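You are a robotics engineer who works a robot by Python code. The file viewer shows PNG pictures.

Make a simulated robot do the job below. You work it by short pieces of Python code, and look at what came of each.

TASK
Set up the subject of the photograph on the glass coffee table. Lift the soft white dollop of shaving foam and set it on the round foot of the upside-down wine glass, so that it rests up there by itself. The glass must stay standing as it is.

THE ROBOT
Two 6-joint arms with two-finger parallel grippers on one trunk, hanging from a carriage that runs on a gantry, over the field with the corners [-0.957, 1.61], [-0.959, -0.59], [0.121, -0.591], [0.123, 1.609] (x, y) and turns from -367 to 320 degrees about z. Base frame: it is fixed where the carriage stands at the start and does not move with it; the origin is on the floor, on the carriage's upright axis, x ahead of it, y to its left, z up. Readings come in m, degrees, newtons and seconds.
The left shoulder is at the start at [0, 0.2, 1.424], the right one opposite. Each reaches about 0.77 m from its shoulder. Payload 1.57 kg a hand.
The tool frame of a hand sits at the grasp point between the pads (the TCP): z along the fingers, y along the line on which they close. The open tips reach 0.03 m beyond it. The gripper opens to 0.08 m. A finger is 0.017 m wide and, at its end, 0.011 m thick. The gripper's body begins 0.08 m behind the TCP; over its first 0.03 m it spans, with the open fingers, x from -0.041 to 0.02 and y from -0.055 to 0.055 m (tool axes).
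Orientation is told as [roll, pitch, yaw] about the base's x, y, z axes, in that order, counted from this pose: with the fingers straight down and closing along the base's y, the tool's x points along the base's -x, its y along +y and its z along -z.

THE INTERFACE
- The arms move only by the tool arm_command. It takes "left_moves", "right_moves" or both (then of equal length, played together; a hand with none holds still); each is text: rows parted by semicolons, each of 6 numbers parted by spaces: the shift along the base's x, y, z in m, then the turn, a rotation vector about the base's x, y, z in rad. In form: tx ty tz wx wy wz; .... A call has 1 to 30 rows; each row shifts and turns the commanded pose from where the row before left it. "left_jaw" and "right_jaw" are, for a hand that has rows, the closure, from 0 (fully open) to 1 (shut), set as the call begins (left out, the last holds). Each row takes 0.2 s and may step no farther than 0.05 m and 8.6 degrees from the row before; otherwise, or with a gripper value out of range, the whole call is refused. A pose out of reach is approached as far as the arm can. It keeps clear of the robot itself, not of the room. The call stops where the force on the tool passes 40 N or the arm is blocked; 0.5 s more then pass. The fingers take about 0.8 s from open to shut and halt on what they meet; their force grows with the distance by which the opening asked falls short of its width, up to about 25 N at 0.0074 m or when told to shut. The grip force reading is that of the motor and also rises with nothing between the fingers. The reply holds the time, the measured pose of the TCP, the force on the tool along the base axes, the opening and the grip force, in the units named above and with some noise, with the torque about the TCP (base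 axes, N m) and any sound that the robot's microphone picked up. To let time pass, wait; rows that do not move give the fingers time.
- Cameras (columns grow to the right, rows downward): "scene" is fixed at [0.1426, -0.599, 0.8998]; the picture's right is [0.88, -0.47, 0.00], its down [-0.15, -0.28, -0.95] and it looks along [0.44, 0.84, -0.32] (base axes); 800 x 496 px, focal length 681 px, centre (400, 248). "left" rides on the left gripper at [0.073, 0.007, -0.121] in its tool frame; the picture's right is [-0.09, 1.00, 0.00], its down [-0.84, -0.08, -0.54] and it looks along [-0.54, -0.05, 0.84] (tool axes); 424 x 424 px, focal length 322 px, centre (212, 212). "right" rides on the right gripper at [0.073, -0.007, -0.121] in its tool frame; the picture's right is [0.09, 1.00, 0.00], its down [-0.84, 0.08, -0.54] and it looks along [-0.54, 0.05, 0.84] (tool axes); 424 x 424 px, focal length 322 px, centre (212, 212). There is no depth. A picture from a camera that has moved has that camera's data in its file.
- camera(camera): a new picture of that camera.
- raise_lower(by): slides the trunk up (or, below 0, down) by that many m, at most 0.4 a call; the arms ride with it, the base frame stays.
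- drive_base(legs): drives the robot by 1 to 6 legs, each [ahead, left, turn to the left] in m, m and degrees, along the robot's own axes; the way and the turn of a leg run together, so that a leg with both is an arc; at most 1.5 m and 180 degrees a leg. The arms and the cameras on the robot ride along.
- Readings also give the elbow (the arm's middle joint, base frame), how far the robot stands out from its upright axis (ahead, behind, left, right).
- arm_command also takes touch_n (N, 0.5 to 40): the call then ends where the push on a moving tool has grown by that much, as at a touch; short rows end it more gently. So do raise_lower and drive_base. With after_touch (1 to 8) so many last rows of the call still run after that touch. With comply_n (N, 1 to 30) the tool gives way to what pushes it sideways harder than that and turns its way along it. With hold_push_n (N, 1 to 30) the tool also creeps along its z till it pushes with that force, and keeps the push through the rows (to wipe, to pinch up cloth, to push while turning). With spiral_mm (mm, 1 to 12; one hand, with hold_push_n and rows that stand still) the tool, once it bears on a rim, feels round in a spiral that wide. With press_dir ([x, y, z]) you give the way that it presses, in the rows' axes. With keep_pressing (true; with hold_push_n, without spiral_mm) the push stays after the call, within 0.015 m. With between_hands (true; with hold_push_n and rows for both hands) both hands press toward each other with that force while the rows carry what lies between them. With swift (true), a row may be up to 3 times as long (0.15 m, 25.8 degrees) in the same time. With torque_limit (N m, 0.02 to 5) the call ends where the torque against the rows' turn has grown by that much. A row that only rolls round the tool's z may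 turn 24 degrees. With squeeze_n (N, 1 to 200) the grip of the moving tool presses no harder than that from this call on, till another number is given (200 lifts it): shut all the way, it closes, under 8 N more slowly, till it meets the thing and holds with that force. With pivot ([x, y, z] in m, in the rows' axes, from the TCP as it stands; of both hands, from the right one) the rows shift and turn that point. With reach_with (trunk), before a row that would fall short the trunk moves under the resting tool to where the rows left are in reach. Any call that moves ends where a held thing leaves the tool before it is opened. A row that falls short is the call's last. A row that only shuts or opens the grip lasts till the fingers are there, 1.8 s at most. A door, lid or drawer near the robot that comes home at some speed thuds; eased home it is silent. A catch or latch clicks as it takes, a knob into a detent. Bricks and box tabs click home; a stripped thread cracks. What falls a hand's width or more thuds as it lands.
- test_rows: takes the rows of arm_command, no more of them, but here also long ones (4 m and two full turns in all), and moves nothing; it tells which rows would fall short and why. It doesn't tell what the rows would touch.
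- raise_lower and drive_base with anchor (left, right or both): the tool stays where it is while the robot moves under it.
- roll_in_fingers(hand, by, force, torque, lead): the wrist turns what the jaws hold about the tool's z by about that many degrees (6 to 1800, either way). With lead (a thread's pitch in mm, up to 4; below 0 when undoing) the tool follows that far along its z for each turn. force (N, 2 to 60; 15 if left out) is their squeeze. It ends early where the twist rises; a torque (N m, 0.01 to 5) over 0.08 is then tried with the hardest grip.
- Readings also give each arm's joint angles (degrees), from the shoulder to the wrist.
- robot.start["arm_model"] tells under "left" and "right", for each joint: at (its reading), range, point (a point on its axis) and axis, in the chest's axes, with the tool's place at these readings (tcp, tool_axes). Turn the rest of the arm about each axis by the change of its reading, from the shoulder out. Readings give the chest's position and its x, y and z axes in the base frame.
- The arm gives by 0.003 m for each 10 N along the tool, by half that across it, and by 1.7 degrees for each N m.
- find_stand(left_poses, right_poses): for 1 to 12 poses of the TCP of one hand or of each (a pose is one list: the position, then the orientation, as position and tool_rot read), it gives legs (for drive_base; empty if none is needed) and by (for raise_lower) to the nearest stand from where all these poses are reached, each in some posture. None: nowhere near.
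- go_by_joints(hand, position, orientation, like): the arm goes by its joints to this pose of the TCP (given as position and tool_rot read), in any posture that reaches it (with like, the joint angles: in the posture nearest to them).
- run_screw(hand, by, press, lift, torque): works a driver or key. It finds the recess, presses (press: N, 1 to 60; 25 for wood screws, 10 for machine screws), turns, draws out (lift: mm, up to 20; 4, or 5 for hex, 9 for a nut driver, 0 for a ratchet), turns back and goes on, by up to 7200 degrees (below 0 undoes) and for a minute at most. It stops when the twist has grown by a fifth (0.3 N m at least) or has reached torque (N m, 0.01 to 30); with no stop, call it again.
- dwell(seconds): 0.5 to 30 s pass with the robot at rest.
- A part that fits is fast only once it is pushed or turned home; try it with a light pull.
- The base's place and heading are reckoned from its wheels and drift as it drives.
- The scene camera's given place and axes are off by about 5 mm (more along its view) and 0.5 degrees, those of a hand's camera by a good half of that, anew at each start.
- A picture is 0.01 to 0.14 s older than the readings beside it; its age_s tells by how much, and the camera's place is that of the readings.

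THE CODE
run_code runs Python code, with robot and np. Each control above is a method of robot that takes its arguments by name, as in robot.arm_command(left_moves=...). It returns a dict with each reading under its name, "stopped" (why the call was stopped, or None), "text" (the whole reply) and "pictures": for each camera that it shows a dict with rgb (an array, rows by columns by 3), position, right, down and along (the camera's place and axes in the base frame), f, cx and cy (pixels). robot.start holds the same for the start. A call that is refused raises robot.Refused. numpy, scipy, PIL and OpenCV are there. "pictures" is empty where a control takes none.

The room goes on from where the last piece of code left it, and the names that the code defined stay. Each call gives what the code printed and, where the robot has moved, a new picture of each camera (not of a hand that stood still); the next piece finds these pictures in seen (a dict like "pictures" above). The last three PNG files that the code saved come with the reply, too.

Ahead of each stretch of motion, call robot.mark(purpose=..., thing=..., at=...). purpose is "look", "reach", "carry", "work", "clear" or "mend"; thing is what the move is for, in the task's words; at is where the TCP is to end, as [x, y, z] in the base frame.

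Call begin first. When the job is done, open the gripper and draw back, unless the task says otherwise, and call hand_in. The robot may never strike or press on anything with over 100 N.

Request:
begin()

```text
The code runs in /workdir/runs/start0.
t: 0.0
left_position: [0.2296, 0.1985, 0.7763]
left_tool_rot: [-0.1, -28.8, 0.0]
left_ft_force: [-0.1, -0.5, -0.2]
left_wrist_torque: [-0.02, -0.05, 0.0]
left_gripper_width: 0.0801
left_grasp_force: 0.0
left_joint angles: [-0.1, -18.0, 0.0, 76.6, -0.1, -29.9, 0.1]
left_elbow: [-0.0618, 0.1988, 1.1258]
right_position: [0.3195, -0.1046, 0.7765]
right_tool_rot: [0.0, -0.1, 0.0]
right_ft_force: [0.1, 0.1, -0.9]
right_wrist_torque: [0.01, 0.01, 0.0]
right_gripper_width: 0.0801
right_grasp_force: 0.0
right_joint angles: [-16.5, 25.3, 0.0, 29.7, 0.0, -55.0, 16.5]
right_elbow: [0.1533, -0.1552, 1.1632]
trunk travel left (down, up): [-0.583, 0.053]
robot x, y, heading: [0.0011, 0.0019, 0.3]
stands out: [0.366, 0.123, 0.263, 0.278]
chest position: [-0.0007, 0.0005, 1.4235]
chest axes: [[1.0, 0.0, 0.0], [0.0, 1.0, 0.0], [0.0, 0.0, 1.0]]
at 0 s; pictures: scene, right, left
```

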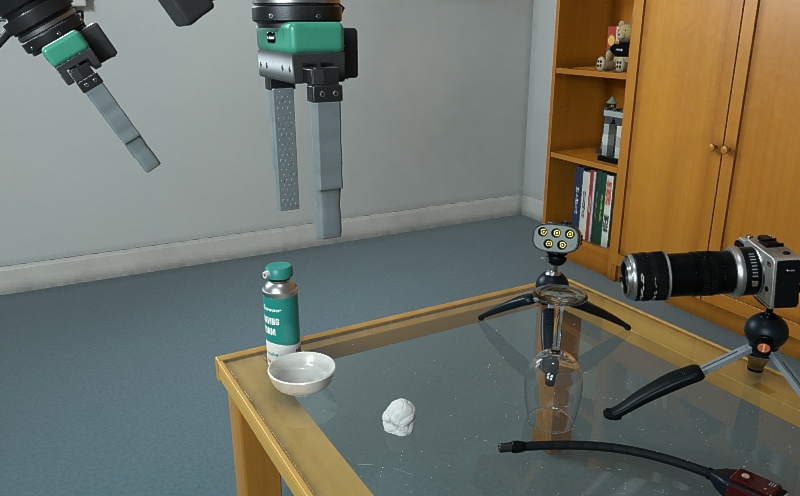

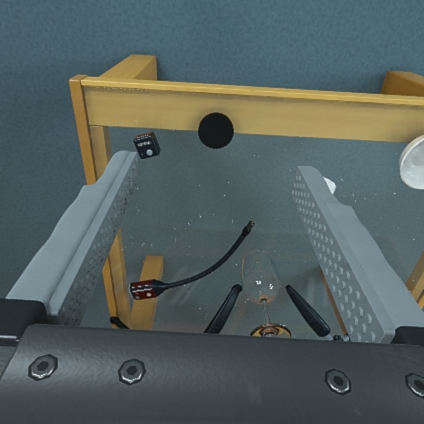

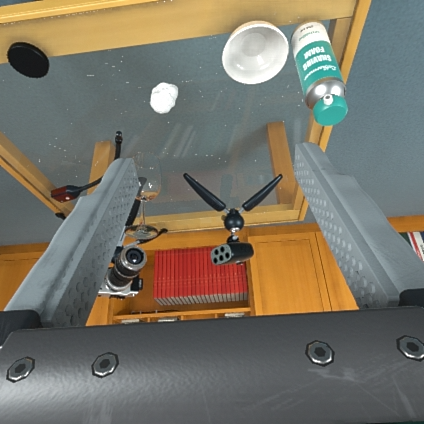

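```python
from PIL import Image
import cv2
P=robot.start['pictures']
for k,v in P.items():
    print(k,{a:(np.round(b,4).tolist() if a!='rgb' else b.shape) for a,b in v.items()})
print({k:v for k,v in robot.start.items() if k not in('pictures','text')})
def crop(p,box,s,name):
    im=Image.fromarray(p['rgb']).crop(box); im=im.resize((im.width*s,im.height*s),Image.BICUBIC); im.save(name)
crop(P['scene'],(360,260,620,470),4,'a.png')
crop(P['left'],(90,50,230,260),5,'b.png')
crop(P['right'],(210,150,370,350),5,'c.png')
```

```text
scene {'position': [0.1426, -0.599, 0.8998], 'right': [0.8836, -0.4683, 0.0], 'down': [-0.1477, -0.2786, -0.949], 'along': [0.4444, 0.8385, -0.3153], 'f': 681.4, 'cx': 400.0, 'cy': 248.0, 'age_s': 0.029, 'rgb': (496, 800, 3)}
right {'position': [0.2464, -0.1115, 0.8981], 'right': [-0.0925, 0.9958, -0.0007], 'down': [0.8369, 0.0781, 0.5418], 'along': [0.5395, 0.0496, -0.8404], 'f': 322.1, 'cx': 212.0, 'cy': 212.0, 'age_s': 0.023, 'rgb': (424, 424, 3)}
left {'position': [0.1084, 0.2059, 0.8489], 'right': [0.081, 0.9957, 0.0435], 'down': [0.4734, -0.0768, 0.8775], 'along': [0.8771, -0.0504, -0.4776], 'f': 322.1, 'cx': 212.0, 'cy': 212.0, 'age_s': 0.046, 'rgb': (424, 424, 3)}
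{'stopped': None, 't': 0.0, 'left_position': [0.2296, 0.1985, 0.7763], 'left_tool_rot': [-0.1, -28.8, 0.0], 'left_ft_force': [-0.1, -0.5, -0.2], 'left_wrist_torque': [-0.02, -0.05, 0.0], 'left_gripper_width': 0.0801, 'left_grasp_force': 0.0, 'left_joint angles': [-0.1, -18.0, 0.0, 76.6, -0.1, -29.9, 0.1], 'left_elbow': [-0.0618, 0.1988, 1.1258], 'right_position': [0.3195, -0.1046, 0.7765], 'right_tool_rot': [0.0, -0.1, 0.0], 'right_ft_force': [0.1, 0.1, -0.9], 'right_wrist_torque': [0.01, 0.01, 0.0], 'right_gripper_width': 0.0801, 'right_grasp_force': 0.0, 'right_joint angles': [-16.5, 25.3, 0.0, 29.7, 0.0, -55.0, 16.5], 'right_elbow': [0.1533, -0.1552, 1.1632], 'trunk travel left (down, up)': [-0.583, 0.053], 'robot x, y, heading': [0.0011, 0.0019, 0.3], 'stands out': [0.366, 0.123, 0.263, 0.278], 'chest position': [-0.0007, 0.0005, 1.4235], 'chest axes': [[1.0, 0.0, 0.0], [0.0, 1.0, 0.0], [0.0, 0.0, 1.0]], 'arm_model': {'left': {'at': [-0.1, -18.04, 0.0, 76.63, -0.07, -29.92, 0.14], 'range': [[-107.0, 107.0], [-66.0, 124.0], [0.0, 0.0], [2.0, 147.0], [-164.0, 164.0], [-55.0, 115.0], [-172.0, 172.0]], 'point': [[0.0, 0.1996, 0.0952], [0.0, 0.1996, 0.0], [-0.0281, 0.1996, -0.0864], [-0.062, 0.1997, -0.2983], [-0.0152, 0.1996, -0.3661], [0.1212, 0.1994, -0.4494], [0.1548, 0.1994, -0.5108]], 'axis': [[0.0, 0.0, 1.0], [-0.0017, -1.0, 0.0], [0.0, 0.0, 0.0], [-0.0017, -1.0, 0.0], [-0.8535, 0.0015, 0.5211], [-0.0024, -1.0, -0.0011], [-0.4798, 0.0002, 0.8774]], 'slides': [False, False, False, False, False, False, False], 'tcp': [0.2292, 0.1993, -0.6468], 'tool_axes': [[-0.8774, 0.0002, -0.4798], [0.0002, 1.0, -0.0001], [0.4798, -0.0002, -0.8774]]}, 'right': {'at': [-16.53, 25.28, 0.0, 29.74, -0.01, -55.0, 16.54], 'range': [[-107.0, 107.0], [-66.0, 124.0], [0.0, 0.0], [2.0, 147.0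], [-164.0, 164.0], [-55.0, 115.0], [-172.0, 172.0]], 'point': [[0.0, -0.1996, 0.0952], [0.0, -0.1996, 0.0], [0.0372, -0.1885, -0.0821], [0.153, -0.1542, -0.2596], [0.1937, -0.1421, -0.3301], [0.3193, -0.1048, -0.4218], [0.3193, -0.1048, -0.4918]], 'axis': [[0.0, 0.0, -1.0], [0.2845, -0.9587, 0.0], [0.0, 0.0, 0.0], [0.2845, -0.9587, 0.0], [0.7854, 0.2331, -0.5734], [0.2846, -0.9586, 0.0001], [0.0003, -0.0001, -1.0]], 'slides': [False, False, False, False, False, False, False], 'tcp': [0.3193, -0.1048, -0.6468], 'tool_axes': [[-1.0, 0.0, -0.0003], [0.0, 1.0, -0.0001], [0.0003, -0.0001, -1.0]]}}}
at 0 s; pictures: a.png, b.png, c.png
```

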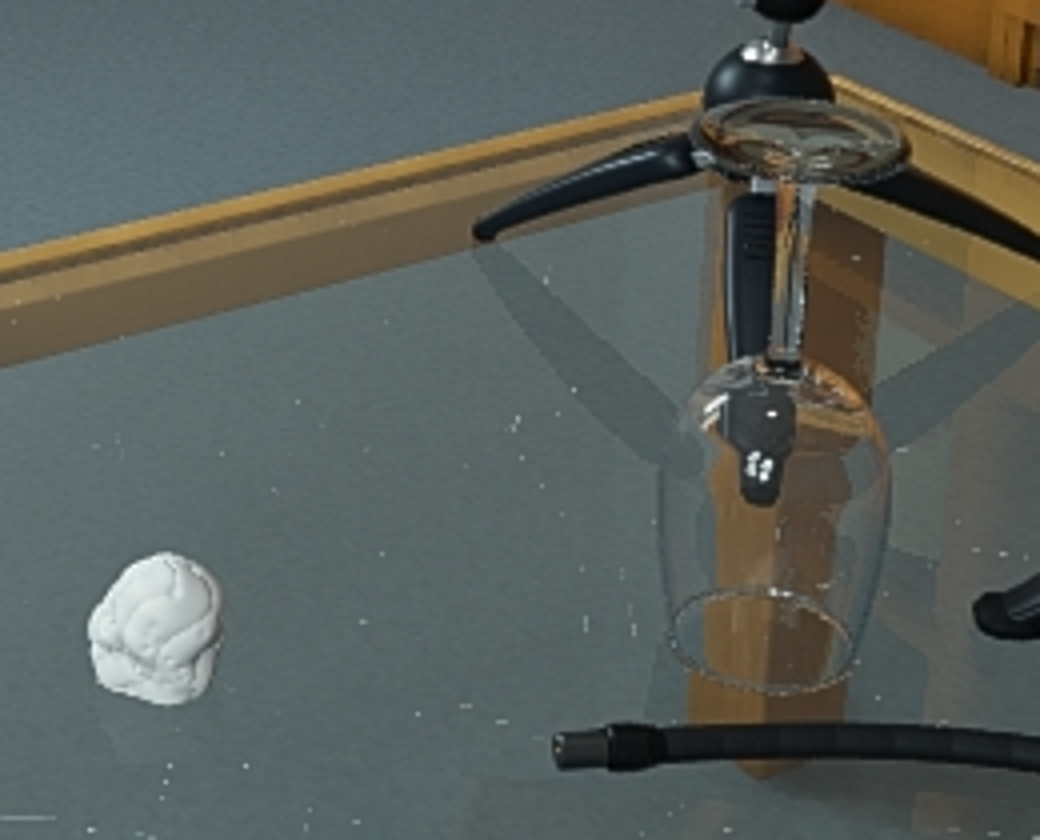

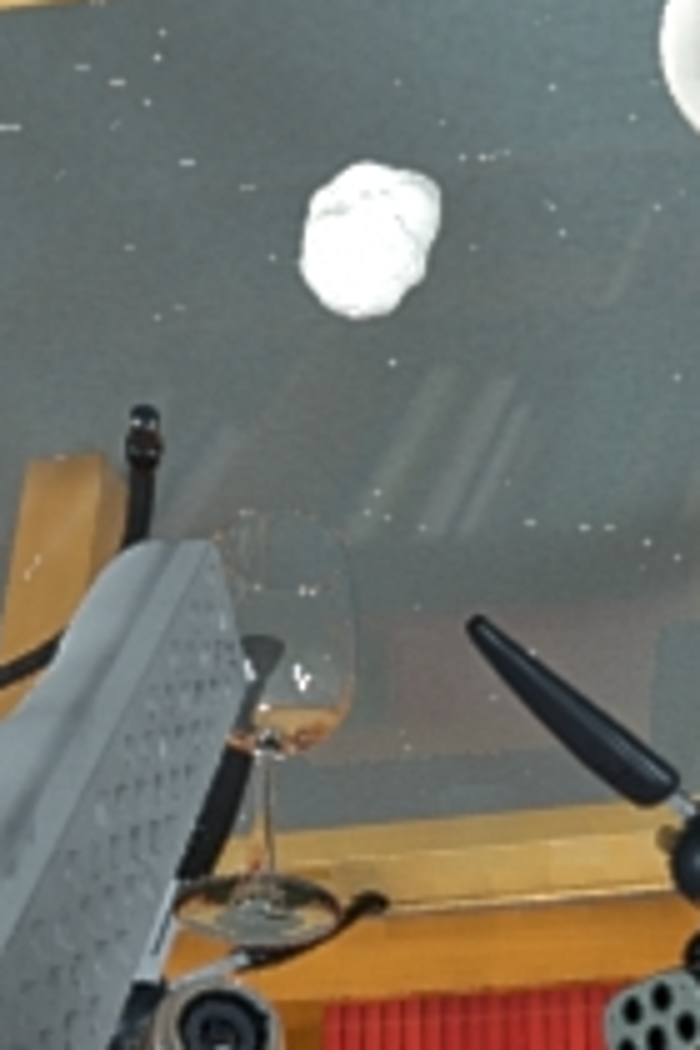

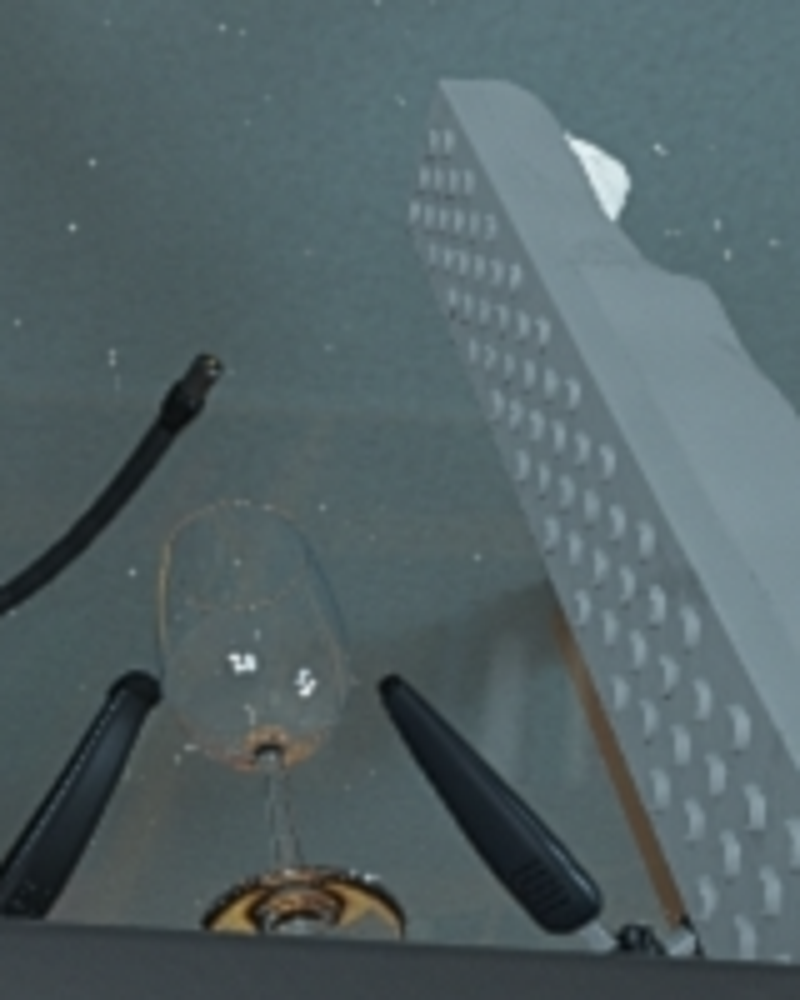

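```python
def ray(p,u,v):
    d=np.array(p['along'])+np.array(p['right'])*(u-p['cx'])/p['f']+np.array(p['down'])*(v-p['cy'])/p['f']
    return np.array(p['position'],float),d/np.linalg.norm(d)
def tri(*obs):
    A=np.zeros((3,3));b=np.zeros(3);R=[ray(*o) for o in obs]
    for o,d in R:
        M=np.eye(3)-np.outer(d,d);A+=M;b+=M@o
    x=np.linalg.solve(A,b)
    return x.round(4),[round(float(np.linalg.norm(np.cross(x-o,d))),4) for o,d in R]
def proj(p,x):
    d=np.array(x)-np.array(p['position']);z=d@np.array(p['along'])
    return np.array([p['cx']+p['f']*(d@np.array(p['right']))/z,p['cy']+p['f']*(d@np.array(p['down']))/z])
def onz(p,u,v,z):
    o,d=ray(p,u,v);return o+d*(z-o[2])/d[2]
S,L,Rr=P['scene'],P['left'],P['right']
s=lambda x,y:(S,360+x/4,260+y/4)
l=lambda x,y:(L,90+x/5,50+y/5)
r=lambda x,y:(Rr,210+x/5,150+y/5)
print('foam',tri(s(157,630),l(370,240)))
print('lighter tip',tri(s(556,750),l(145,412),r(212,362)))
print('stem/bowl',tri(s(785,367),l(267,742),r(268,752)))
print('foot',tri(s(801,138),l(260,912),r(303,925)))
print('foot',tri(s(801,138),l(260,912)))
print('rim',tri(s(762,641),r(240,555)))
print('tripod tip',tri(s(482,233),l(475,622)))
print('cam tripod tip',tri(s(985,612),r(137,685)))
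print('light tripod near tip',tri(s(760,495),r(390,685)))
```

```text
foam (array([0.5135, 0.107 , 0.392 ]), [0.003, 0.003])
lighter tip (array([ 0.5956, -0.003 ,  0.3848]), [0.0052, 0.0028, 0.0034])
stem/bowl (array([0.7034, 0.0247, 0.4812]), [0.0049, 0.0035, 0.0035])
foot (array([0.7025, 0.0258, 0.5616]), [0.0063, 0.0014, 0.0059])
foot (array([0.7055, 0.0242, 0.5629]), [0.0033, 0.0033])
rim (array([0.7071, 0.0297, 0.3721]), [0.0055, 0.0055])
tripod tip (array([0.6448, 0.1259, 0.4875]), [0.0185, 0.0185])
cam tripod tip (array([ 0.7756, -0.0063,  0.3841]), [0.0043, 0.0043])
light tripod near tip (array([0.7776, 0.1126, 0.3702]), [0.0033, 0.0033])
at 0 s; pictures: none, as the robot has not moved
```

```python
def avg(cam,n=6):
    ps=[robot.camera(camera=cam)['pictures'][cam] for _ in range(n)]
    p=dict(ps[-1]);p['rgb']=np.mean([q['rgb'].astype(float) for q in ps],0).round().astype(np.uint8)
    for k in('position','right','down','along'):p[k]=np.mean([q[k] for q in ps],0)
    return p
S0=avg('scene');L0=avg('left');R0=avg('right')
crop(S0,(200,200,800,496),2,'a.png');crop(L0,(0,0,424,330),3,'b.png');crop(S0,(370,385,430,445),14,'c.png')
print('lens front',tri((S,628,277),(L,133,257)))
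print('light',tri((S,556,238),(L,224,255)))
print('can top',tri((S,279,267),(L,331,110)))
print('bowl',tri((S,301,367),(L,255,54)))
for n,p,u,v in[('corner',S,216,358),('edge',S,303,495),('corner r',Rr,70,77),('edge r',Rr,423,101),('far corner',S,568,279)]:
    print(n,onz(p,u,v,0.378).round(3))
for h in('left','right'):
  for pitch in(0,-15,-29,-40):
    for yaw in((0,-25,-45) if h=='left' else(0,25,45)):
        r_=robot.find_stand(**{h+'_poses':[[0.514,0.107,0.40,0,pitch,yaw],[0.514,0.107,0.62,0,pitch,yaw],[0.704,0.025,0.64,0,pitch,yaw],[0.704,0.025,0.585,0,pitch,yaw]]})
        print(h,pitch,yaw,r_['text'].replace('\n',' ')[:250])
```

```text
lens front (array([ 0.7804, -0.0156,  0.5866]), [0.0036, 0.0036])
light (array([0.8362, 0.1879, 0.5748]), [0.0026, 0.0026])
can top (array([0.4332, 0.351 , 0.54  ]), [0.006, 0.006])
bowl (array([0.4312, 0.2647, 0.4126]), [0.0046, 0.0046])
corner [0.345 0.426 0.378]
edge [0.352 0.037 0.378]
corner r [ 0.358 -0.317  0.378]
edge r [0.343 0.23  0.378]
far corner [1.097 0.435 0.378]
left 0 0 legs: None by: None
left 0 -25 legs: None by: None
left 0 -45 legs: None by: None
left -15 0 legs: None by: None
left -15 -25 legs: None by: None
left -15 -45 legs: None by: None
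left -29 0 legs: [[0.1187, 0.1502, 0.0], [0.0, 0.0, -60.0]] by: -0.4
left -29 -25 legs: None by: None
left -29 -45 legs: None by: None
left -40 0 legs: [[0.1186, 0.0752, 0.0], [0.0, 0.0, -30.0]] by: -0.5
left -40 -25 legs: [[0.1188, 0.3752, 0.0], [0.0, 0.0, -90.0]] by: -0.4
left -40 -45 legs: None by: None
right 0 0 legs: None by: None
right 0 25 legs: None by: None
right 0 45 legs: None by: None
right -15 0 legs: None by: None
right -15 25 legs: None by: None
right -15 45 legs: None by: None
right -29 0 legs: [[0.075, -0.15, 0.0], [0.0, 0.0, 60.0]] by: -0.5
right -29 25 legs: None by: None
right -29 45 legs: None by: None
right -40 0 legs: [[0.1186, 0.0002, 0.0], [0.0, 0.0, 30.0]] by: -0.5
right -40 25 legs: None by: None
right -40 45 legs: None by: None
at 0 s; pictures: scene, a.png, b.png, c.png
```

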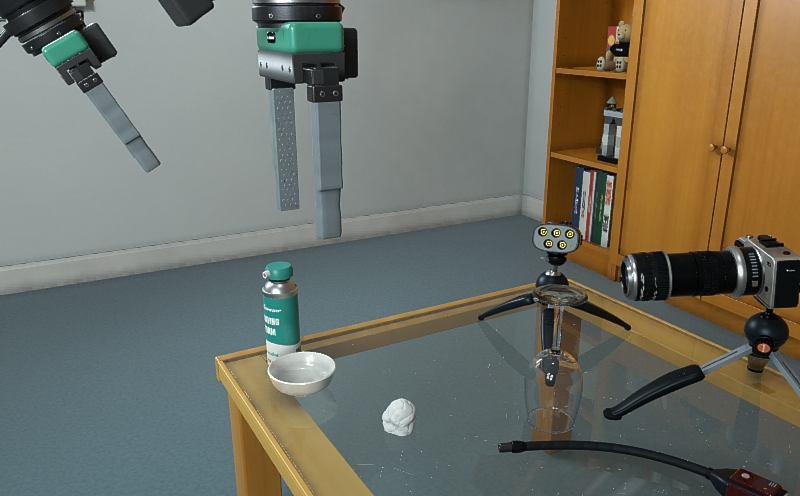

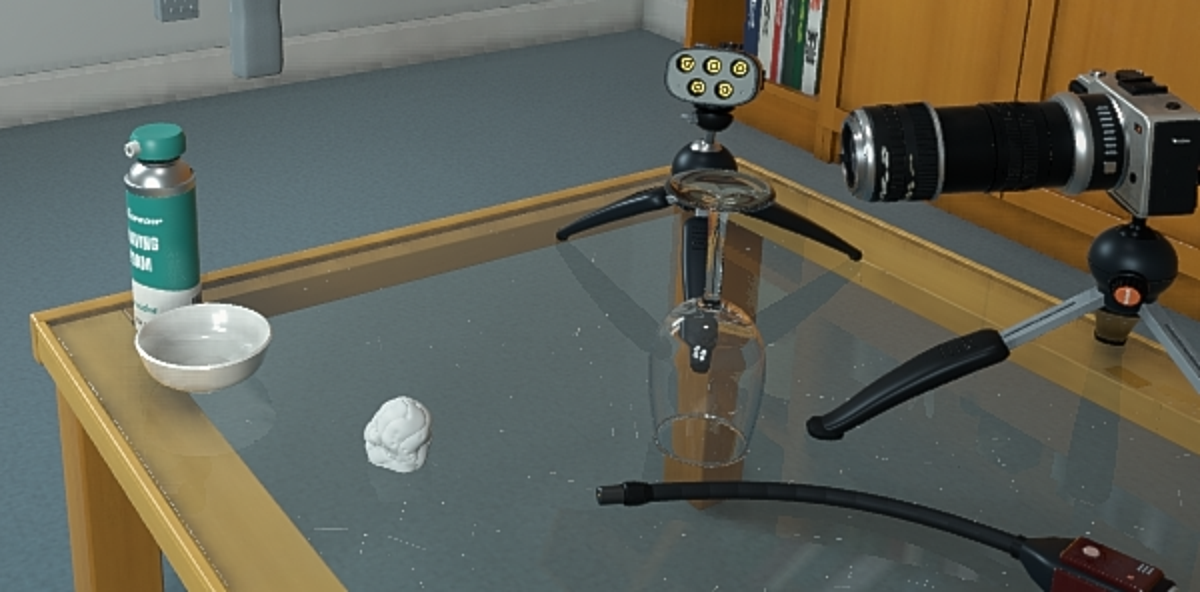

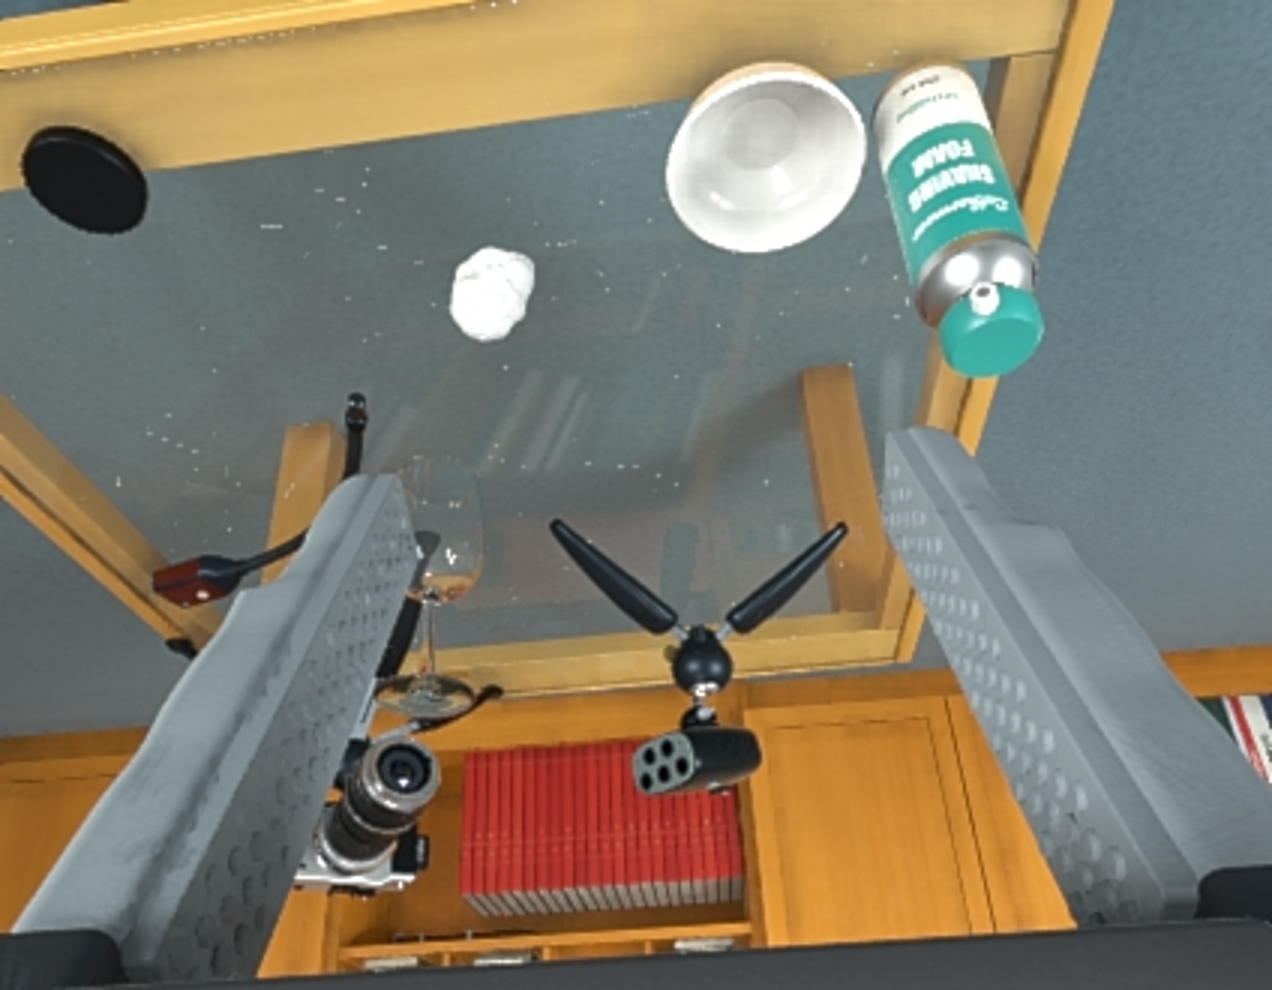

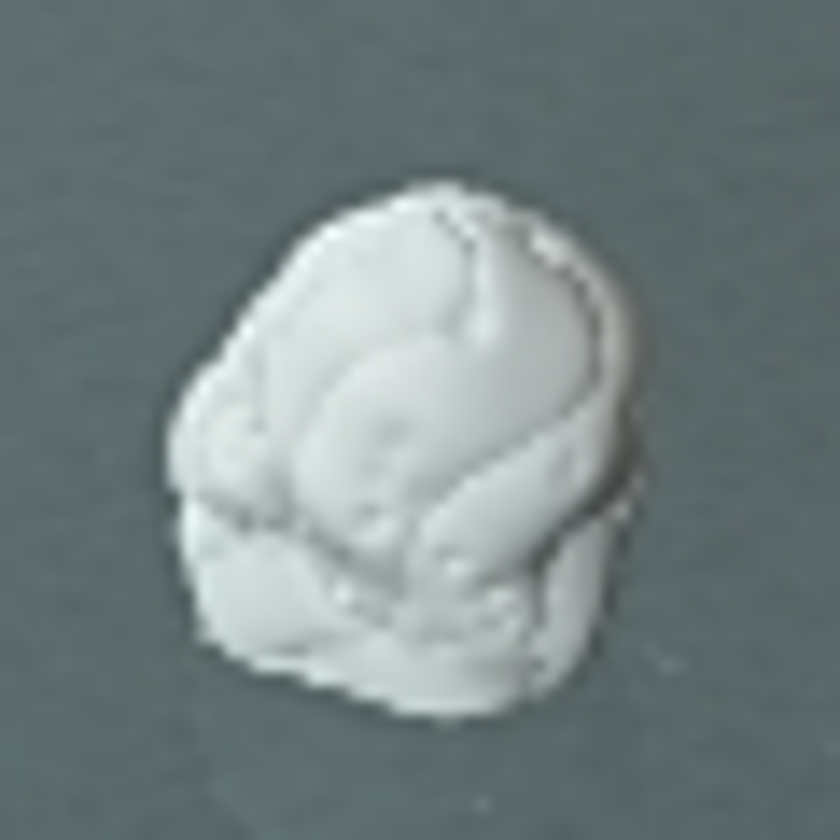

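```python
from scipy.spatial.transform import Rotation as Ro
from scipy.optimize import least_squares
M=robot.start['arm_model']['right']
R00=np.diag([-1.,1,-1])
def Rtool(rpy): return Ro.from_euler('xyz',rpy,degrees=True).as_matrix()@R00
def fk(q):
    T=np.eye(4);pts=[]
    for i in range(7):
        p=np.array(M['point'][i]);pts.append((T@np.r_[p,1])[:3])
        if i==2: continue
        a=np.array(M['axis'][i]);Rm=Ro.from_rotvec(a/np.linalg.norm(a)*np.radians(q[i]-M['at'][i])).as_matrix()
        A=np.eye(4);A[:3,:3]=Rm;A[:3,3]=p-Rm@p;T=T@A
    return (T@np.r_[M['tcp'],1])[:3],T[:3,:3]@np.array(M['tool_axes']).T,pts
idx=[0,1,3,4,5,6];lo=np.array(M['range'])[idx,0];hi=np.array(M['range'])[idx,1]
def ik(pos,rpy,stand,q0=None):
    x,y,h,z=stand;Rb=Ro.from_euler('z',h,degrees=True).as_matrix()
    p=Rb.T@(np.array(pos)-[x,y,z]);Rt=Rb.T@Rtool(rpy)
    def f(v):
        q=np.zeros(7);q[idx]=v;a,b,_=fk(q)
        return np.r_[a-p,0.2*Ro.from_matrix(b@Rt.T).as_rotvec()]
    v0=np.clip(np.array(M['at'])[idx] if q0 is None else q0,lo+1,hi-1)
    r_=least_squares(f,v0,bounds=(lo,hi),xtol=1e-12,ftol=1e-12,gtol=1e-12);return r_.x,np.linalg.norm(r_.fun)
for stand in[(0.11,0.08,35,1.024),(0.11,0.15,30,1.024),(0.11,0.2,30,1.024),(0.11,0.15,45,1.024)]:
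  for rpy in([0,-35,10],[0,-45,10]):
    print(stand,rpy);q=None
    for p in([0.46,0.1,0.47],[0.505,0.107,0.40],[0.53,0.1,0.58],[0.695,0.025,0.63],[0.695,0.025,0.59]):
        q,e=ik(p,rpy,stand,q);print('   ',p,q.round(0),round(e,4))
```

```text
(0.11, 0.08, 35, 1.024) [0, -35, 10]
    [0.46, 0.1, 0.47] [-20. -14.  94. -29. -55.  55.] 0.0084
    [0.505, 0.107, 0.4] [-13.  -0.  63. -34. -39.  60.] 0.0
    [0.53, 0.1, 0.58] [ -4. -13. 111. -17. -55.  31.] 0.0461
    [0.695, 0.025, 0.63] [ 21.  10.  93.  -2. -55.   4.] 0.0541
    [0.695, 0.025, 0.59] [ 21.  12.  86.  -3. -55.   4.] 0.0347
(0.11, 0.08, 35, 1.024) [0, -45, 10]
    [0.46, 0.1, 0.47] [-28. -15.  90. -45. -54.  74.] 0.0
    [0.505, 0.107, 0.4] [-18.  -1.  56. -59. -34.  88.] 0.0
    [0.53, 0.1, 0.58] [ -8. -14. 111. -26. -55.  39.] 0.0212
    [0.695, 0.025, 0.63] [ 21.   8.  98.  -4. -55.   5.] 0.0237
    [0.695, 0.025, 0.59] [ 21.  10.  91.  -4. -55.   5.] 0.0048
(0.11, 0.15, 30, 1.024) [0, -35, 10]
    [0.46, 0.1, 0.47] [ -9. -19.  99. -21. -51.  38.] 0.0
    [0.505, 0.107, 0.4] [ -3.  -6.  69. -24. -33.  39.] 0.0
    [0.53, 0.1, 0.58] [  5. -16. 115.  -9. -55.  17.] 0.0377
    [0.695, 0.025, 0.63] [ 26.  11.  92.   4. -55.  -6.] 0.0537
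    [0.695, 0.025, 0.59] [ 26.  13.  85.   4. -55.  -6.] 0.034
(0.11, 0.15, 30, 1.024) [0, -45, 10]
    [0.46, 0.1, 0.47] [-15. -22.  95. -39. -41.  58.] 0.0
    [0.505, 0.107, 0.4] [ -6.  -7.  63. -54. -23.  71.] 0.0
    [0.53, 0.1, 0.58] [  1. -17. 116. -16. -55.  23.] 0.0085
    [0.695, 0.025, 0.63] [ 26.   9.  96.   5. -55.  -7.] 0.0234
    [0.695, 0.025, 0.59] [ 26.  11.  90.   6. -55.  -8.] 0.0044
(0.11, 0.2, 30, 1.024) [0, -35, 10]
    [0.46, 0.1, 0.47] [  8. -24. 102. -10. -45.  17.] 0.0
    [0.505, 0.107, 0.4] [ 11. -10.  73. -10. -29.  16.] 0.0
    [0.53, 0.1, 0.58] [ 16. -19. 118.  -2. -55.   4.] 0.0335
    [0.695, 0.025, 0.63] [ 33.  11.  92.   8. -55. -14.] 0.0556
    [0.695, 0.025, 0.59] [ 33.  13.  85.   9. -55. -15.] 0.0361
(0.11, 0.2, 30, 1.024) [0, -45, 10]
    [0.46, 0.1, 0.47] [  4. -27.  97. -24. -29.  32.] 0.0
    [0.505, 0.107, 0.4] [  9. -11.  67. -35. -13.  42.] 0.0
    [0.53, 0.1, 0.58] [ 15. -19. 120.  -5. -55.   6.] 0.0022
    [0.695, 0.025, 0.63] [ 35.   9.  96.  12. -55. -16.] 0.0259
    [0.695, 0.025, 0.59] [ 35.  11.  90.  13. -55. -18.] 0.0072
(0.11, 0.15, 45, 1.024) [0, -35, 10]
    [0.46, 0.1, 0.47] [  5. -28. 105. -23. -48.  41.] 0.0
    [0.505, 0.107, 0.4] [ 14. -15.  77. -23. -31.  37.] 0.0
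    [0.53, 0.1, 0.58] [ 23. -25. 123.  -7. -55.  13.] 0.0312
    [0.695, 0.025, 0.63] [ 45.   1. 103.   6. -55. -11.] 0.059
    [0.695, 0.025, 0.59] [ 45.   4.  96.   7. -55. -11.] 0.0405
(0.11, 0.15, 45, 1.024) [0, -45, 10]
    [0.46, 0.1, 0.47] [ -6. -30.  99. -45. -41.  68.] 0.0
    [0.505, 0.107, 0.4] [  9. -16.  70. -57. -22.  74.] 0.0
    [0.53, 0.1, 0.58] [ 18. -26. 124. -15. -55.  21.] 0.0018
    [0.695, 0.025, 0.63] [ 47.   0. 106.   9. -55. -13.] 0.0285
    [0.695, 0.025, 0.59] [ 47.   2. 100.  10. -55. -14.] 0.0105
at 0 s; pictures: none, as the robot has not moved
```

```python
for st in[(0.11,0.12,35),(0.11,0.15,40),(0.11,0.12,50)]:
  for rpy in([0,-35,0],[0,-40,0]):
    print(st,rpy);q=None
    for p,z in(([0.46,0.107,0.47],1.024),([0.505,0.107,0.40],1.024),([0.505,0.107,0.56],1.184),([0.6,0.07,0.625],1.184),([0.695,0.025,0.62],1.184),([0.695,0.025,0.585],1.184),([0.62,0.025,0.66],1.184)):
        q,e=ik(p,rpy,st+(z,),q);print('   ',p,z,q.round(0),round(e,4))
```

```text
(0.11, 0.12, 35) [0, -35, 0]
    [0.46, 0.107, 0.47] 1.024 [-16. -17.  95. -31. -55.  63.] 0.0162
    [0.505, 0.107, 0.4] 1.024 [-10.  -3.  66. -36. -43.  67.] 0.0
    [0.505, 0.107, 0.56] 1.184 [-10.  -3.  66. -36. -43.  67.] 0.0
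    [0.6, 0.07, 0.625] 1.184 [ 10.   2.  78. -18. -49.  33.] 0.0
    [0.695, 0.025, 0.62] 1.184 [ 24.  20.  51. -11. -37.  18.] 0.0
    [0.695, 0.025, 0.585] 1.184 [ 24.  31.  20. -21. -18.  30.] 0.0
    [0.62, 0.025, 0.66] 1.184 [ 21.   1.  88. -10. -55.  18.] 0.0005
(0.11, 0.12, 35) [0, -40, 0]
    [0.46, 0.107, 0.47] 1.024 [-21. -17.  93. -38. -55.  71.] 0.0118
    [0.505, 0.107, 0.4] 1.024 [-13.  -3.  63. -47. -41.  79.] 0.0
    [0.505, 0.107, 0.56] 1.184 [-13.  -3.  63. -47. -41.  79.] 0.0
    [0.6, 0.07, 0.625] 1.184 [  9.   0.  77. -25. -43.  39.] 0.0
    [0.695, 0.025, 0.62] 1.184 [ 23.  18.  52. -15. -31.  22.] 0.0
    [0.695, 0.025, 0.585] 1.184 [ 23.  29.  21. -36. -13.  44.] 0.0
    [0.62, 0.025, 0.66] 1.184 [ 20.  -1.  88. -13. -48.  21.] 0.0
(0.11, 0.15, 40) [0, -35, 0]
    [0.46, 0.107, 0.47] 1.024 [ -8. -23. 101. -30. -55.  60.] 0.0073
    [0.505, 0.107, 0.4] 1.024 [  1. -10.  73. -34. -40.  61.] 0.0
    [0.505, 0.107, 0.56] 1.184 [  1. -10.  73. -34. -40.  61.] 0.0
    [0.6, 0.07, 0.625] 1.184 [ 23.  -3.  84. -13. -48.  23.] 0.0
    [0.695, 0.025, 0.62] 1.184 [ 35.  15.  59.  -4. -39.   7.] 0.0
    [0.695, 0.025, 0.585] 1.184 [ 35.  21.  40.  -6. -26.  10.] 0.0
    [0.62, 0.025, 0.66] 1.184 [ 34.  -3.  92.  -4. -55.   8.] 0.0
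(0.11, 0.15, 40) [0, -40, 0]
    [0.46, 0.107, 0.47] 1.024 [-14. -23.  99. -38. -55.  70.] 0.0035
    [0.505, 0.107, 0.4] 1.024 [ -2. -10.  70. -46. -37.  74.] 0.0
    [0.505, 0.107, 0.56] 1.184 [ -2. -10.  70. -46. -37.  74.] 0.0
    [0.6, 0.07, 0.625] 1.184 [ 21.  -5.  83. -18. -41.  28.] 0.0
    [0.695, 0.025, 0.62] 1.184 [ 35.  13.  59.  -6. -32.   9.] 0.0
    [0.695, 0.025, 0.585] 1.184 [ 35.  19.  40. -10. -19.  13.] 0.0
    [0.62, 0.025, 0.66] 1.184 [ 33.  -5.  92.  -6. -47.   9.] 0.0
(0.11, 0.12, 50) [0, -35, 0]
    [0.46, 0.107, 0.47] 1.024 [ -4. -26. 102. -32. -55.  67.] 0.0147
    [0.505, 0.107, 0.4] 1.024 [  4. -12.  75. -37. -43.  69.] 0.0
    [0.505, 0.107, 0.56] 1.184 [  4. -12.  75. -37. -43.  69.] 0.0
    [0.6, 0.07, 0.625] 1.184 [ 29.  -7.  88. -16. -49.  28.] 0.0
    [0.695, 0.025, 0.62] 1.184 [ 44.  10.  67.  -5. -42.   9.] 0.0
    [0.695, 0.025, 0.585] 1.184 [ 44.  14.  51.  -7. -31.  11.] 0.0
    [0.62, 0.025, 0.66] 1.184 [ 42.  -7.  97.  -6. -55.  10.] 0.0001
(0.11, 0.12, 50) [0, -40, 0]
    [0.46, 0.107, 0.47] 1.024 [-10. -26. 100. -40. -55.  76.] 0.0135
    [0.505, 0.107, 0.4] 1.024 [  0. -13.  72. -48. -42.  82.] 0.0
    [0.505, 0.107, 0.56] 1.184 [  0. -13.  72. -48. -42.  82.] 0.0
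    [0.6, 0.07, 0.625] 1.184 [ 28.  -9.  87. -21. -42.  33.] 0.0
    [0.695, 0.025, 0.62] 1.184 [ 43.   7.  67.  -7. -35.  11.] 0.0
    [0.695, 0.025, 0.585] 1.184 [ 43.  12.  51. -11. -23.  15.] 0.0
    [0.62, 0.025, 0.66] 1.184 [ 41. -10.  96.  -8. -47.  12.] 0.0
at 0 s; pictures: none, as the robot has not moved
```

```python
st=(0.11,0.19,35);q=None
for p,z in(([0.465,0.107,0.465],1.024),([0.505,0.107,0.40],1.024),([0.6,0.07,0.625],1.174),([0.695,0.025,0.62],1.174),([0.695,0.025,0.585],1.174),([0.64,0.025,0.66],1.174)):
    q,e=ik(p,[0,-35,0],st+(z,),q);print('   ',p,z,q.round(0),round(e,4))
th=np.radians(35);A=np.array([[np.sin(th)/th,-(1-np.cos(th))/th],[(1-np.cos(th))/th,np.sin(th)/th]])
al=np.linalg.solve(A,[0.108,0.188]);print(al)
robot.mark(purpose='reach',thing='dollop of shaving foam',at=[0.505,0.107,0.40])
r_=robot.drive_base(legs=[[float(al[0]),float(al[1]),35]]);print(r_['text'])
```

```text
[0.465, 0.107, 0.465] 1.024 [ -1. -23. 100. -26. -51.  47.] 0.0
    [0.505, 0.107, 0.4] 1.024 [  7. -11.  74. -28. -35.  47.] 0.0
    [0.6, 0.07, 0.625] 1.174 [ 25.  -2.  86.  -8. -49.  13.] 0.0
    [0.695, 0.025, 0.62] 1.174 [ 35.  17.  58.   0. -41.  -0.] 0.0
    [0.695, 0.025, 0.585] 1.174 [ 35.  23.  39.   0. -27.  -1.] 0.0
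    [0.64, 0.025, 0.66] 1.174 [ 35.   3.  87.   0. -55.  -0.] 0.0021
[0.16204185 0.14913048]
t: 2.2
left_position: [0.1785, 0.4799, 0.7781]
left_tool_rot: [0.0, -28.7, 35.4]
left_ft_force: [-0.3, 0.3, 0.8]
left_wrist_torque: [-0.01, -0.01, -0.01]
left_gripper_width: 0.0801
left_grasp_force: 0.0
left_joint angles: [-0.1, -18.0, 0.0, 76.6, 0.0, -29.9, 0.1]
left_elbow: [-0.0592, 0.3105, 1.124]
right_position: [0.4304, 0.2849, 0.7768]
right_tool_rot: [0.1, 0.0, 35.3]
right_ft_force: [-0.2, -0.1, -0.3]
right_wrist_torque: [0.0, -0.01, 0.02]
right_gripper_width: 0.0801
right_grasp_force: 0.2
right_joint angles: [-16.5, 25.3, 0.0, 29.7, 0.0, -55.0, 16.6]
right_elbow: [0.3204, 0.1495, 1.1648]
trunk travel left (down, up): [-0.583, 0.053]
robot x, y, heading: [0.1064, 0.1864, 35.3]
stands out: [0.366, 0.123, 0.263, 0.278]
chest position: [0.108, 0.1848, 1.4241]
chest axes: [[0.8157, 0.5784, -0.0001], [-0.5784, 0.8157, 0.0], [0.0, 0.0001, 1.0]]
at 2 s; pictures: scene, right, left
```

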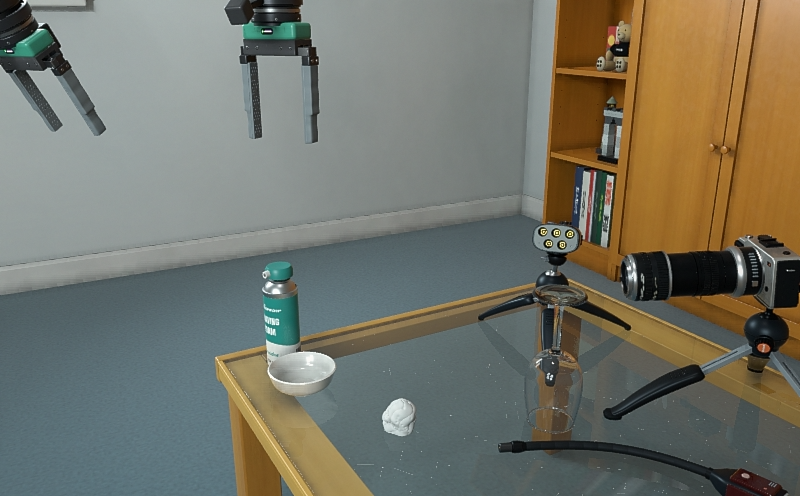

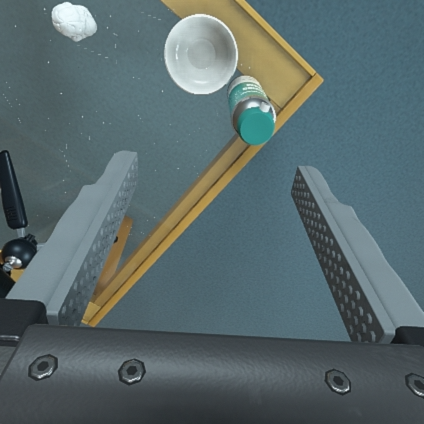

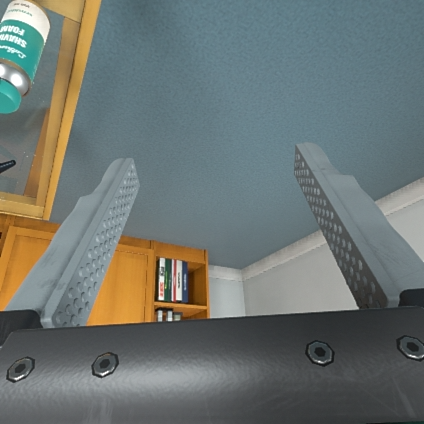

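```python
R1=avg('right',4)
def ortho(p,c,z,half=0.05,n=500):
    xs=c[0]+np.linspace(half,-half,n);ys=c[1]+np.linspace(half,-half,n)
    X,Y=np.meshgrid(xs,ys,indexing='ij');D=np.stack([X,Y,np.full_like(X,z)],-1)-np.array(p['position'])
    w=D@np.array(p['along']);u=p['cx']+p['f']*(D@np.array(p['right']))/w-.5;v=p['cy']+p['f']*(D@np.array(p['down']))/w-.5
    im=cv2.remap(p['rgb'],u.astype('f4'),v.astype('f4'),cv2.INTER_CUBIC)
    for k in np.arange(-half,half+1e-6,0.01):
        for j in np.arange(-half,half+1e-6,0.01): cv2.circle(im,(int(n/2+k/half*n/2),int(n/2+j/half*n/2)),3 if abs(k)+abs(j)<1e-6 else 1,(255,0,0),-1)
    return im
Image.fromarray(np.hstack([ortho(p,(0.514,0.107),0.394) for p in(R1,L0,S0)])).save('a.png')
print(tri((R1,74,21),l(370,240),s(157,630)))
def rows(p0,rpy0,way,step=0.03,dang=6):
    out=[];p=np.array(p0,float);Rc=Ro.from_euler('xyz',rpy0,degrees=True)
    for p1,rpy1 in way:
        R1_=Ro.from_euler('xyz',rpy1,degrees=True);w=(R1_*Rc.inv()).as_rotvec();d=np.array(p1)-p
        n=int(max(1,np.ceil(np.linalg.norm(d)/step),np.ceil(np.degrees(np.linalg.norm(w))/dang)))
        out+=[np.r_[d,w]/n]*n;p=np.array(p1,float);Rc=R1_
    return '; '.join(' '.join('%.5f'%v for v in o) for o in out)
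mv=rows(r_['right_position'],r_['right_tool_rot'],[([0.465,0.107,0.87],[0,-35,0])])
print(robot.test_rows(right_moves=mv)['text'])
```

```text
(array([0.5116, 0.1066, 0.3927]), [0.0022, 0.0021, 0.0041])
right hand would fall short: row 1, 2, 3, 4, 5, 6, 7, 8, 9 (row 1: joint 5 at its end (1 is at the shoulder); short by 0.022 m and 5.0 degrees; another posture of the arm reaches the last pose; with reach_with the robot looks for a place from which the rows are in reach)
at 2 s; pictures: scene, a.png
```

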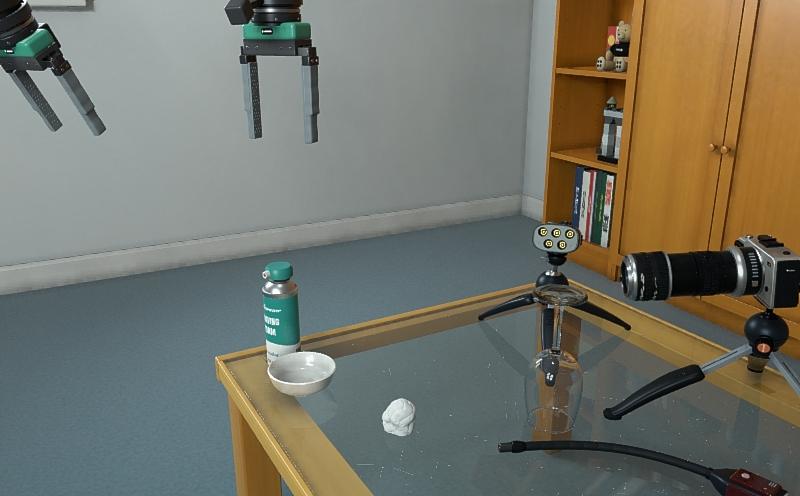

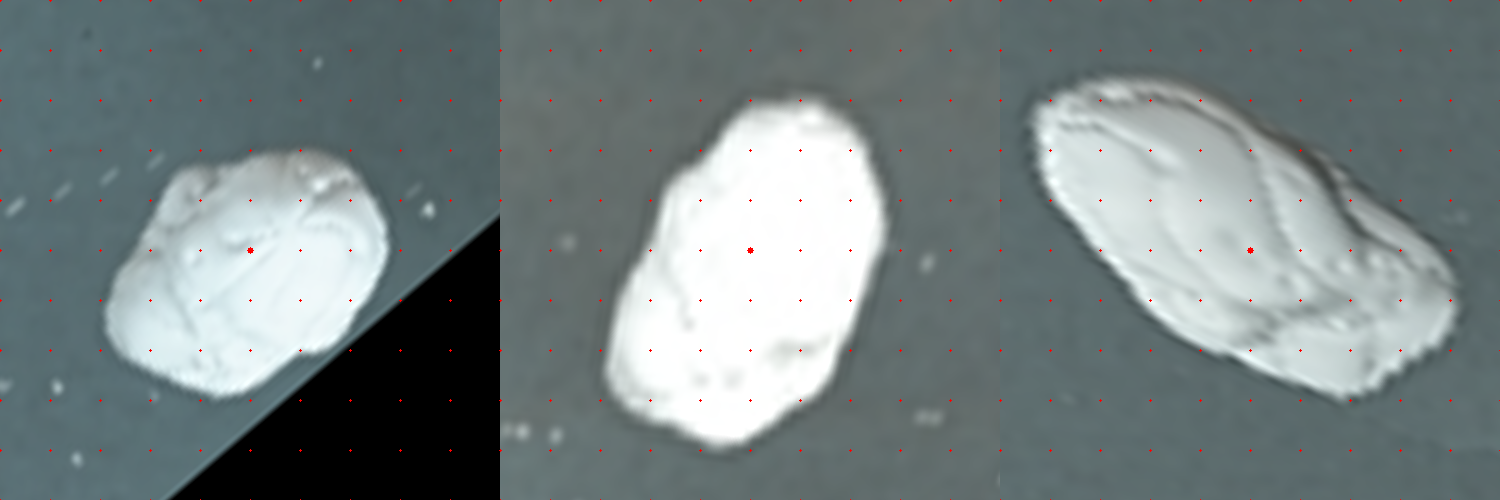

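```python
st=(0.107,0.1855,35.3)
for rpy in([0,-20,-30],[0,-25,-30],[0,-30,-30],[0,-35,-30],[0,-30,-20]):
    q=None;print(rpy)
    for p,z in(([0.48,0.125,0.46],1.024),([0.49,0.118,0.44],1.024),([0.506,0.11,0.40],1.024),([0.6,0.07,0.615],1.174),([0.697,0.03,0.61],1.174),([0.697,0.03,0.585],1.174),([0.67,0.045,0.64],1.174)):
        q,e=ik(p,rpy,st+(z,),q);print('   ',p,z,q.round(0),round(e,4))
```

```text
[0, -20, -30]
    [0.48, 0.125, 0.46] 1.024 [  4. -13.  90. -18. -55.  67.] 0.053
    [0.49, 0.118, 0.44] 1.024 [  5.  -9.  83. -19. -55.  67.] 0.0412
    [0.506, 0.11, 0.4] 1.024 [  6.   0.  67. -20. -55.  69.] 0.0153
    [0.6, 0.07, 0.615] 1.174 [ 21.   8.  68. -16. -55.  50.] 0.0377
    [0.697, 0.03, 0.61] 1.174 [ 29.  40.  21. -16. -46.  46.] 0.0
    [0.697, 0.03, 0.585] 1.174 [ 29.  40.  14. -18. -38.  48.] 0.0134
    [0.67, 0.045, 0.64] 1.174 [ 25.  51.   2. -20. -44.  54.] 0.0294
[0, -25, -30]
    [0.48, 0.125, 0.46] 1.024 [  1. -13.  90. -24. -55.  72.] 0.0485
    [0.49, 0.118, 0.44] 1.024 [  2.  -9.  82. -25. -55.  73.] 0.0365
    [0.506, 0.11, 0.4] 1.024 [  2.  -0.  67. -27. -55.  76.] 0.0107
    [0.6, 0.07, 0.615] 1.174 [ 19.   7.  71. -21. -55.  54.] 0.0287
    [0.697, 0.03, 0.61] 1.174 [ 27.  33.  33. -21. -48.  49.] 0.0
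    [0.697, 0.03, 0.585] 1.174 [ 28.  39.  14. -26. -35.  56.] 0.009
    [0.67, 0.045, 0.64] 1.174 [ 25.  22.  55. -19. -55.  48.] 0.0243
[0, -30, -30]
    [0.48, 0.125, 0.46] 1.024 [ -3. -13.  89. -30. -55.  78.] 0.0455
    [0.49, 0.118, 0.44] 1.024 [ -2.  -9.  81. -31. -55.  79.] 0.0333
    [0.506, 0.11, 0.4] 1.024 [ -1.  -0.  65. -33. -55.  84.] 0.0075
    [0.6, 0.07, 0.615] 1.174 [ 16.   5.  72. -26. -55.  59.] 0.0202
    [0.697, 0.03, 0.61] 1.174 [ 26.  30.  37. -26. -46.  54.] 0.0
    [0.697, 0.03, 0.585] 1.174 [ 26.  38.  14. -35. -32.  66.] 0.0063
    [0.67, 0.045, 0.64] 1.174 [ 23.  19.  60. -24. -55.  51.] 0.0158
[0, -35, -30]
    [0.48, 0.125, 0.46] 1.024 [ -6. -13.  87. -36. -55.  84.] 0.0442
    [0.49, 0.118, 0.44] 1.024 [ -5.  -9.  79. -37. -55.  86.] 0.0318
    [0.506, 0.11, 0.4] 1.024 [ -5.  -0.  62. -41. -55.  92.] 0.0061
    [0.6, 0.07, 0.615] 1.174 [ 14.   5.  72. -32. -55.  65.] 0.0126
    [0.697, 0.03, 0.61] 1.174 [ 24.  27.  39. -33. -43.  61.] 0.0
    [0.697, 0.03, 0.585] 1.174 [ 24.  36.  14. -46. -30.  77.] 0.0055
    [0.67, 0.045, 0.64] 1.174 [ 21.  17.  63. -29. -55.  55.] 0.007
[0, -30, -20]
    [0.48, 0.125, 0.46] 1.024 [ -3. -15.  91. -28. -55.  68.] 0.031
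    [0.49, 0.118, 0.44] 1.024 [ -1. -11.  85. -29. -55.  68.] 0.0191
    [0.506, 0.11, 0.4] 1.024 [  0.  -3.  70. -31. -53.  71.] 0.0
    [0.6, 0.07, 0.615] 1.174 [ 18.   4.  77. -21. -55.  45.] 0.0098
    [0.697, 0.03, 0.61] 1.174 [ 28.  26.  44. -19. -45.  38.] 0.0
    [0.697, 0.03, 0.585] 1.174 [ 28.  35.  19. -27. -30.  48.] 0.0
    [0.67, 0.045, 0.64] 1.174 [ 25.  16.  66. -18. -55.  36.] 0.0085
at 2 s; pictures: none, as the robot has not moved
```

```python
G=[0,-30,-28]
for rel in(0.62,0.63,0.64,0.65,0.66,0.67,0.68,0.69):
    q,e=ik([0.503,0.111,0.40],G,st+(0.40+rel,),None);print(rel,q.round(0),round(e,4))
mv=rows(r_['right_position'],r_['right_tool_rot'],[([0.50,0.113,0.78],G)])
print(robot.test_rows(right_moves=mv)['text'])
mv2=rows(r_['right_position'],r_['right_tool_rot'],[([0.472,0.2,0.77],[0,-17,5]),([0.50,0.113,0.78],G)])
print(robot.test_rows(right_moves=mv2)['text'])
```

```text
0.62 [ -2.  -2.  68. -33. -55.  81.] 0.0081
0.63 [ -2.  -0.  64. -34. -55.  83.] 0.0022
0.64 [ -3.   1.  60. -35. -53.  85.] 0.0
0.65 [ -3.   3.  55. -36. -50.  88.] 0.0
0.66 [ -3.   5.  48. -38. -47.  91.] 0.0
0.67 [ -3.   8.  41. -41. -44.  95.] 0.0
0.68 [ -3.  12.  31. -46. -39. 102.] 0.0
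0.69 [ -2.  19.  14. -57. -33. 114.] 0.0032
right hand would fall short: row 1, 2, 3, 4, 6 (row 1: joint 5 at its end (1 is at the shoulder); short by 0.012 m and 4.0 degrees; another posture of the arm reaches the last pose; with reach_with the robot looks for a place from which the rows are in reach)
right hand would fall short: row 1 (row 1: joint 5 at its end (1 is at the shoulder); short by 0.009 m and 3.0 degrees; another posture of the arm reaches the last pose; with reach_with the robot looks for a place from which the rows are in reach)
at 2 s; pictures: scene
```

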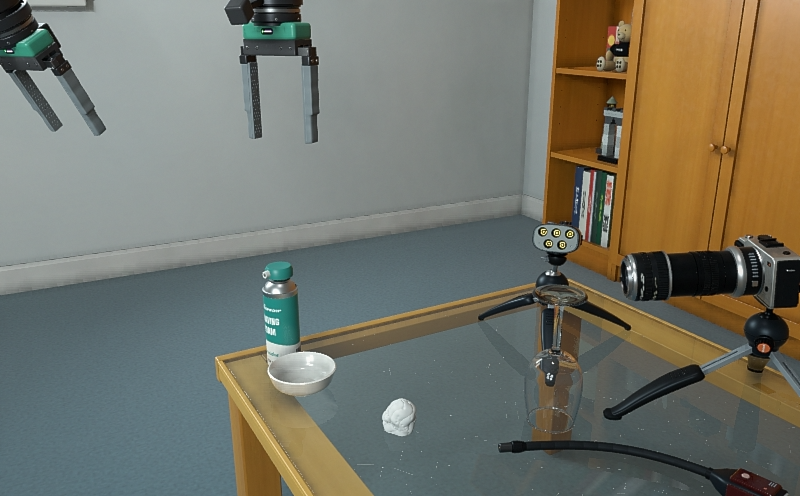

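```python
mv2=rows(r_['right_position'],r_['right_tool_rot'],[([0.44,0.268,0.769],[0,-5.5,30.5]),([0.472,0.2,0.77],[0,-17,5]),([0.50,0.113,0.78],G)],step=0.035,dang=7.6)
t=robot.test_rows(right_moves=mv2)['text'];print(t)
if 'fall short' not in t:
    robot.mark(purpose='reach',thing='dollop of shaving foam',at=[0.50,0.113,0.48])
    r_=robot.arm_command(right_moves=mv2,right_jaw=0);print(r_['stopped'],r_['right_position'],r_['right_tool_rot'],r_['chest position'])
    R2=r_['pictures'].get('right') or robot.camera(camera='right')['pictures']['right']
    Image.fromarray(R2['rgb']).resize((848,848),Image.BICUBIC).save('a.png')
    if r_['stopped'] is None:
        r_=robot.raise_lower(by=0.48-r_['right_position'][2]);print(r_['text'])
```

```text
every row is in reach
None [0.4998, 0.1116, 0.782] [0.0, -29.9, -28.2] [0.1082, 0.1852, 1.4241]
t: 8.8
left_position: [0.179, 0.4809, 0.4756]
left_tool_rot: [0.0, -28.7, 35.4]
left_ft_force: [-0.7, 0.0, 0.3]
left_wrist_torque: [0.01, 0.01, 0.0]
left_gripper_width: 0.0801
left_grasp_force: 0.0
left_joint angles: [-0.1, -18.0, 0.0, 76.7, -0.1, -29.9, 0.1]
left_elbow: [-0.0575, 0.3128, 0.8261]
right_position: [0.4996, 0.1121, 0.4795]
right_tool_rot: [-0.1, -30.1, -27.9]
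right_ft_force: [-0.9, -0.3, -0.2]
right_wrist_torque: [-0.01, 0.0, -0.01]
right_gripper_width: 0.0801
right_grasp_force: 0.0
right_joint angles: [-3.7, 1.1, 0.0, 59.3, -35.1, -53.5, 86.7]
right_elbow: [0.2535, 0.0473, 0.8198]
trunk travel left (down, up): [-0.281, 0.355]
robot x, y, heading: [0.1066, 0.1868, 35.4]
stands out: [0.332, 0.123, 0.263, 0.328]
chest position: [0.1068, 0.1854, 1.1209]
chest axes: [[0.8155, 0.5787, 0.0], [-0.5787, 0.8155, 0.0], [0.0, 0.0, 1.0]]
at 9 s; pictures: scene, right, left, a.png
```

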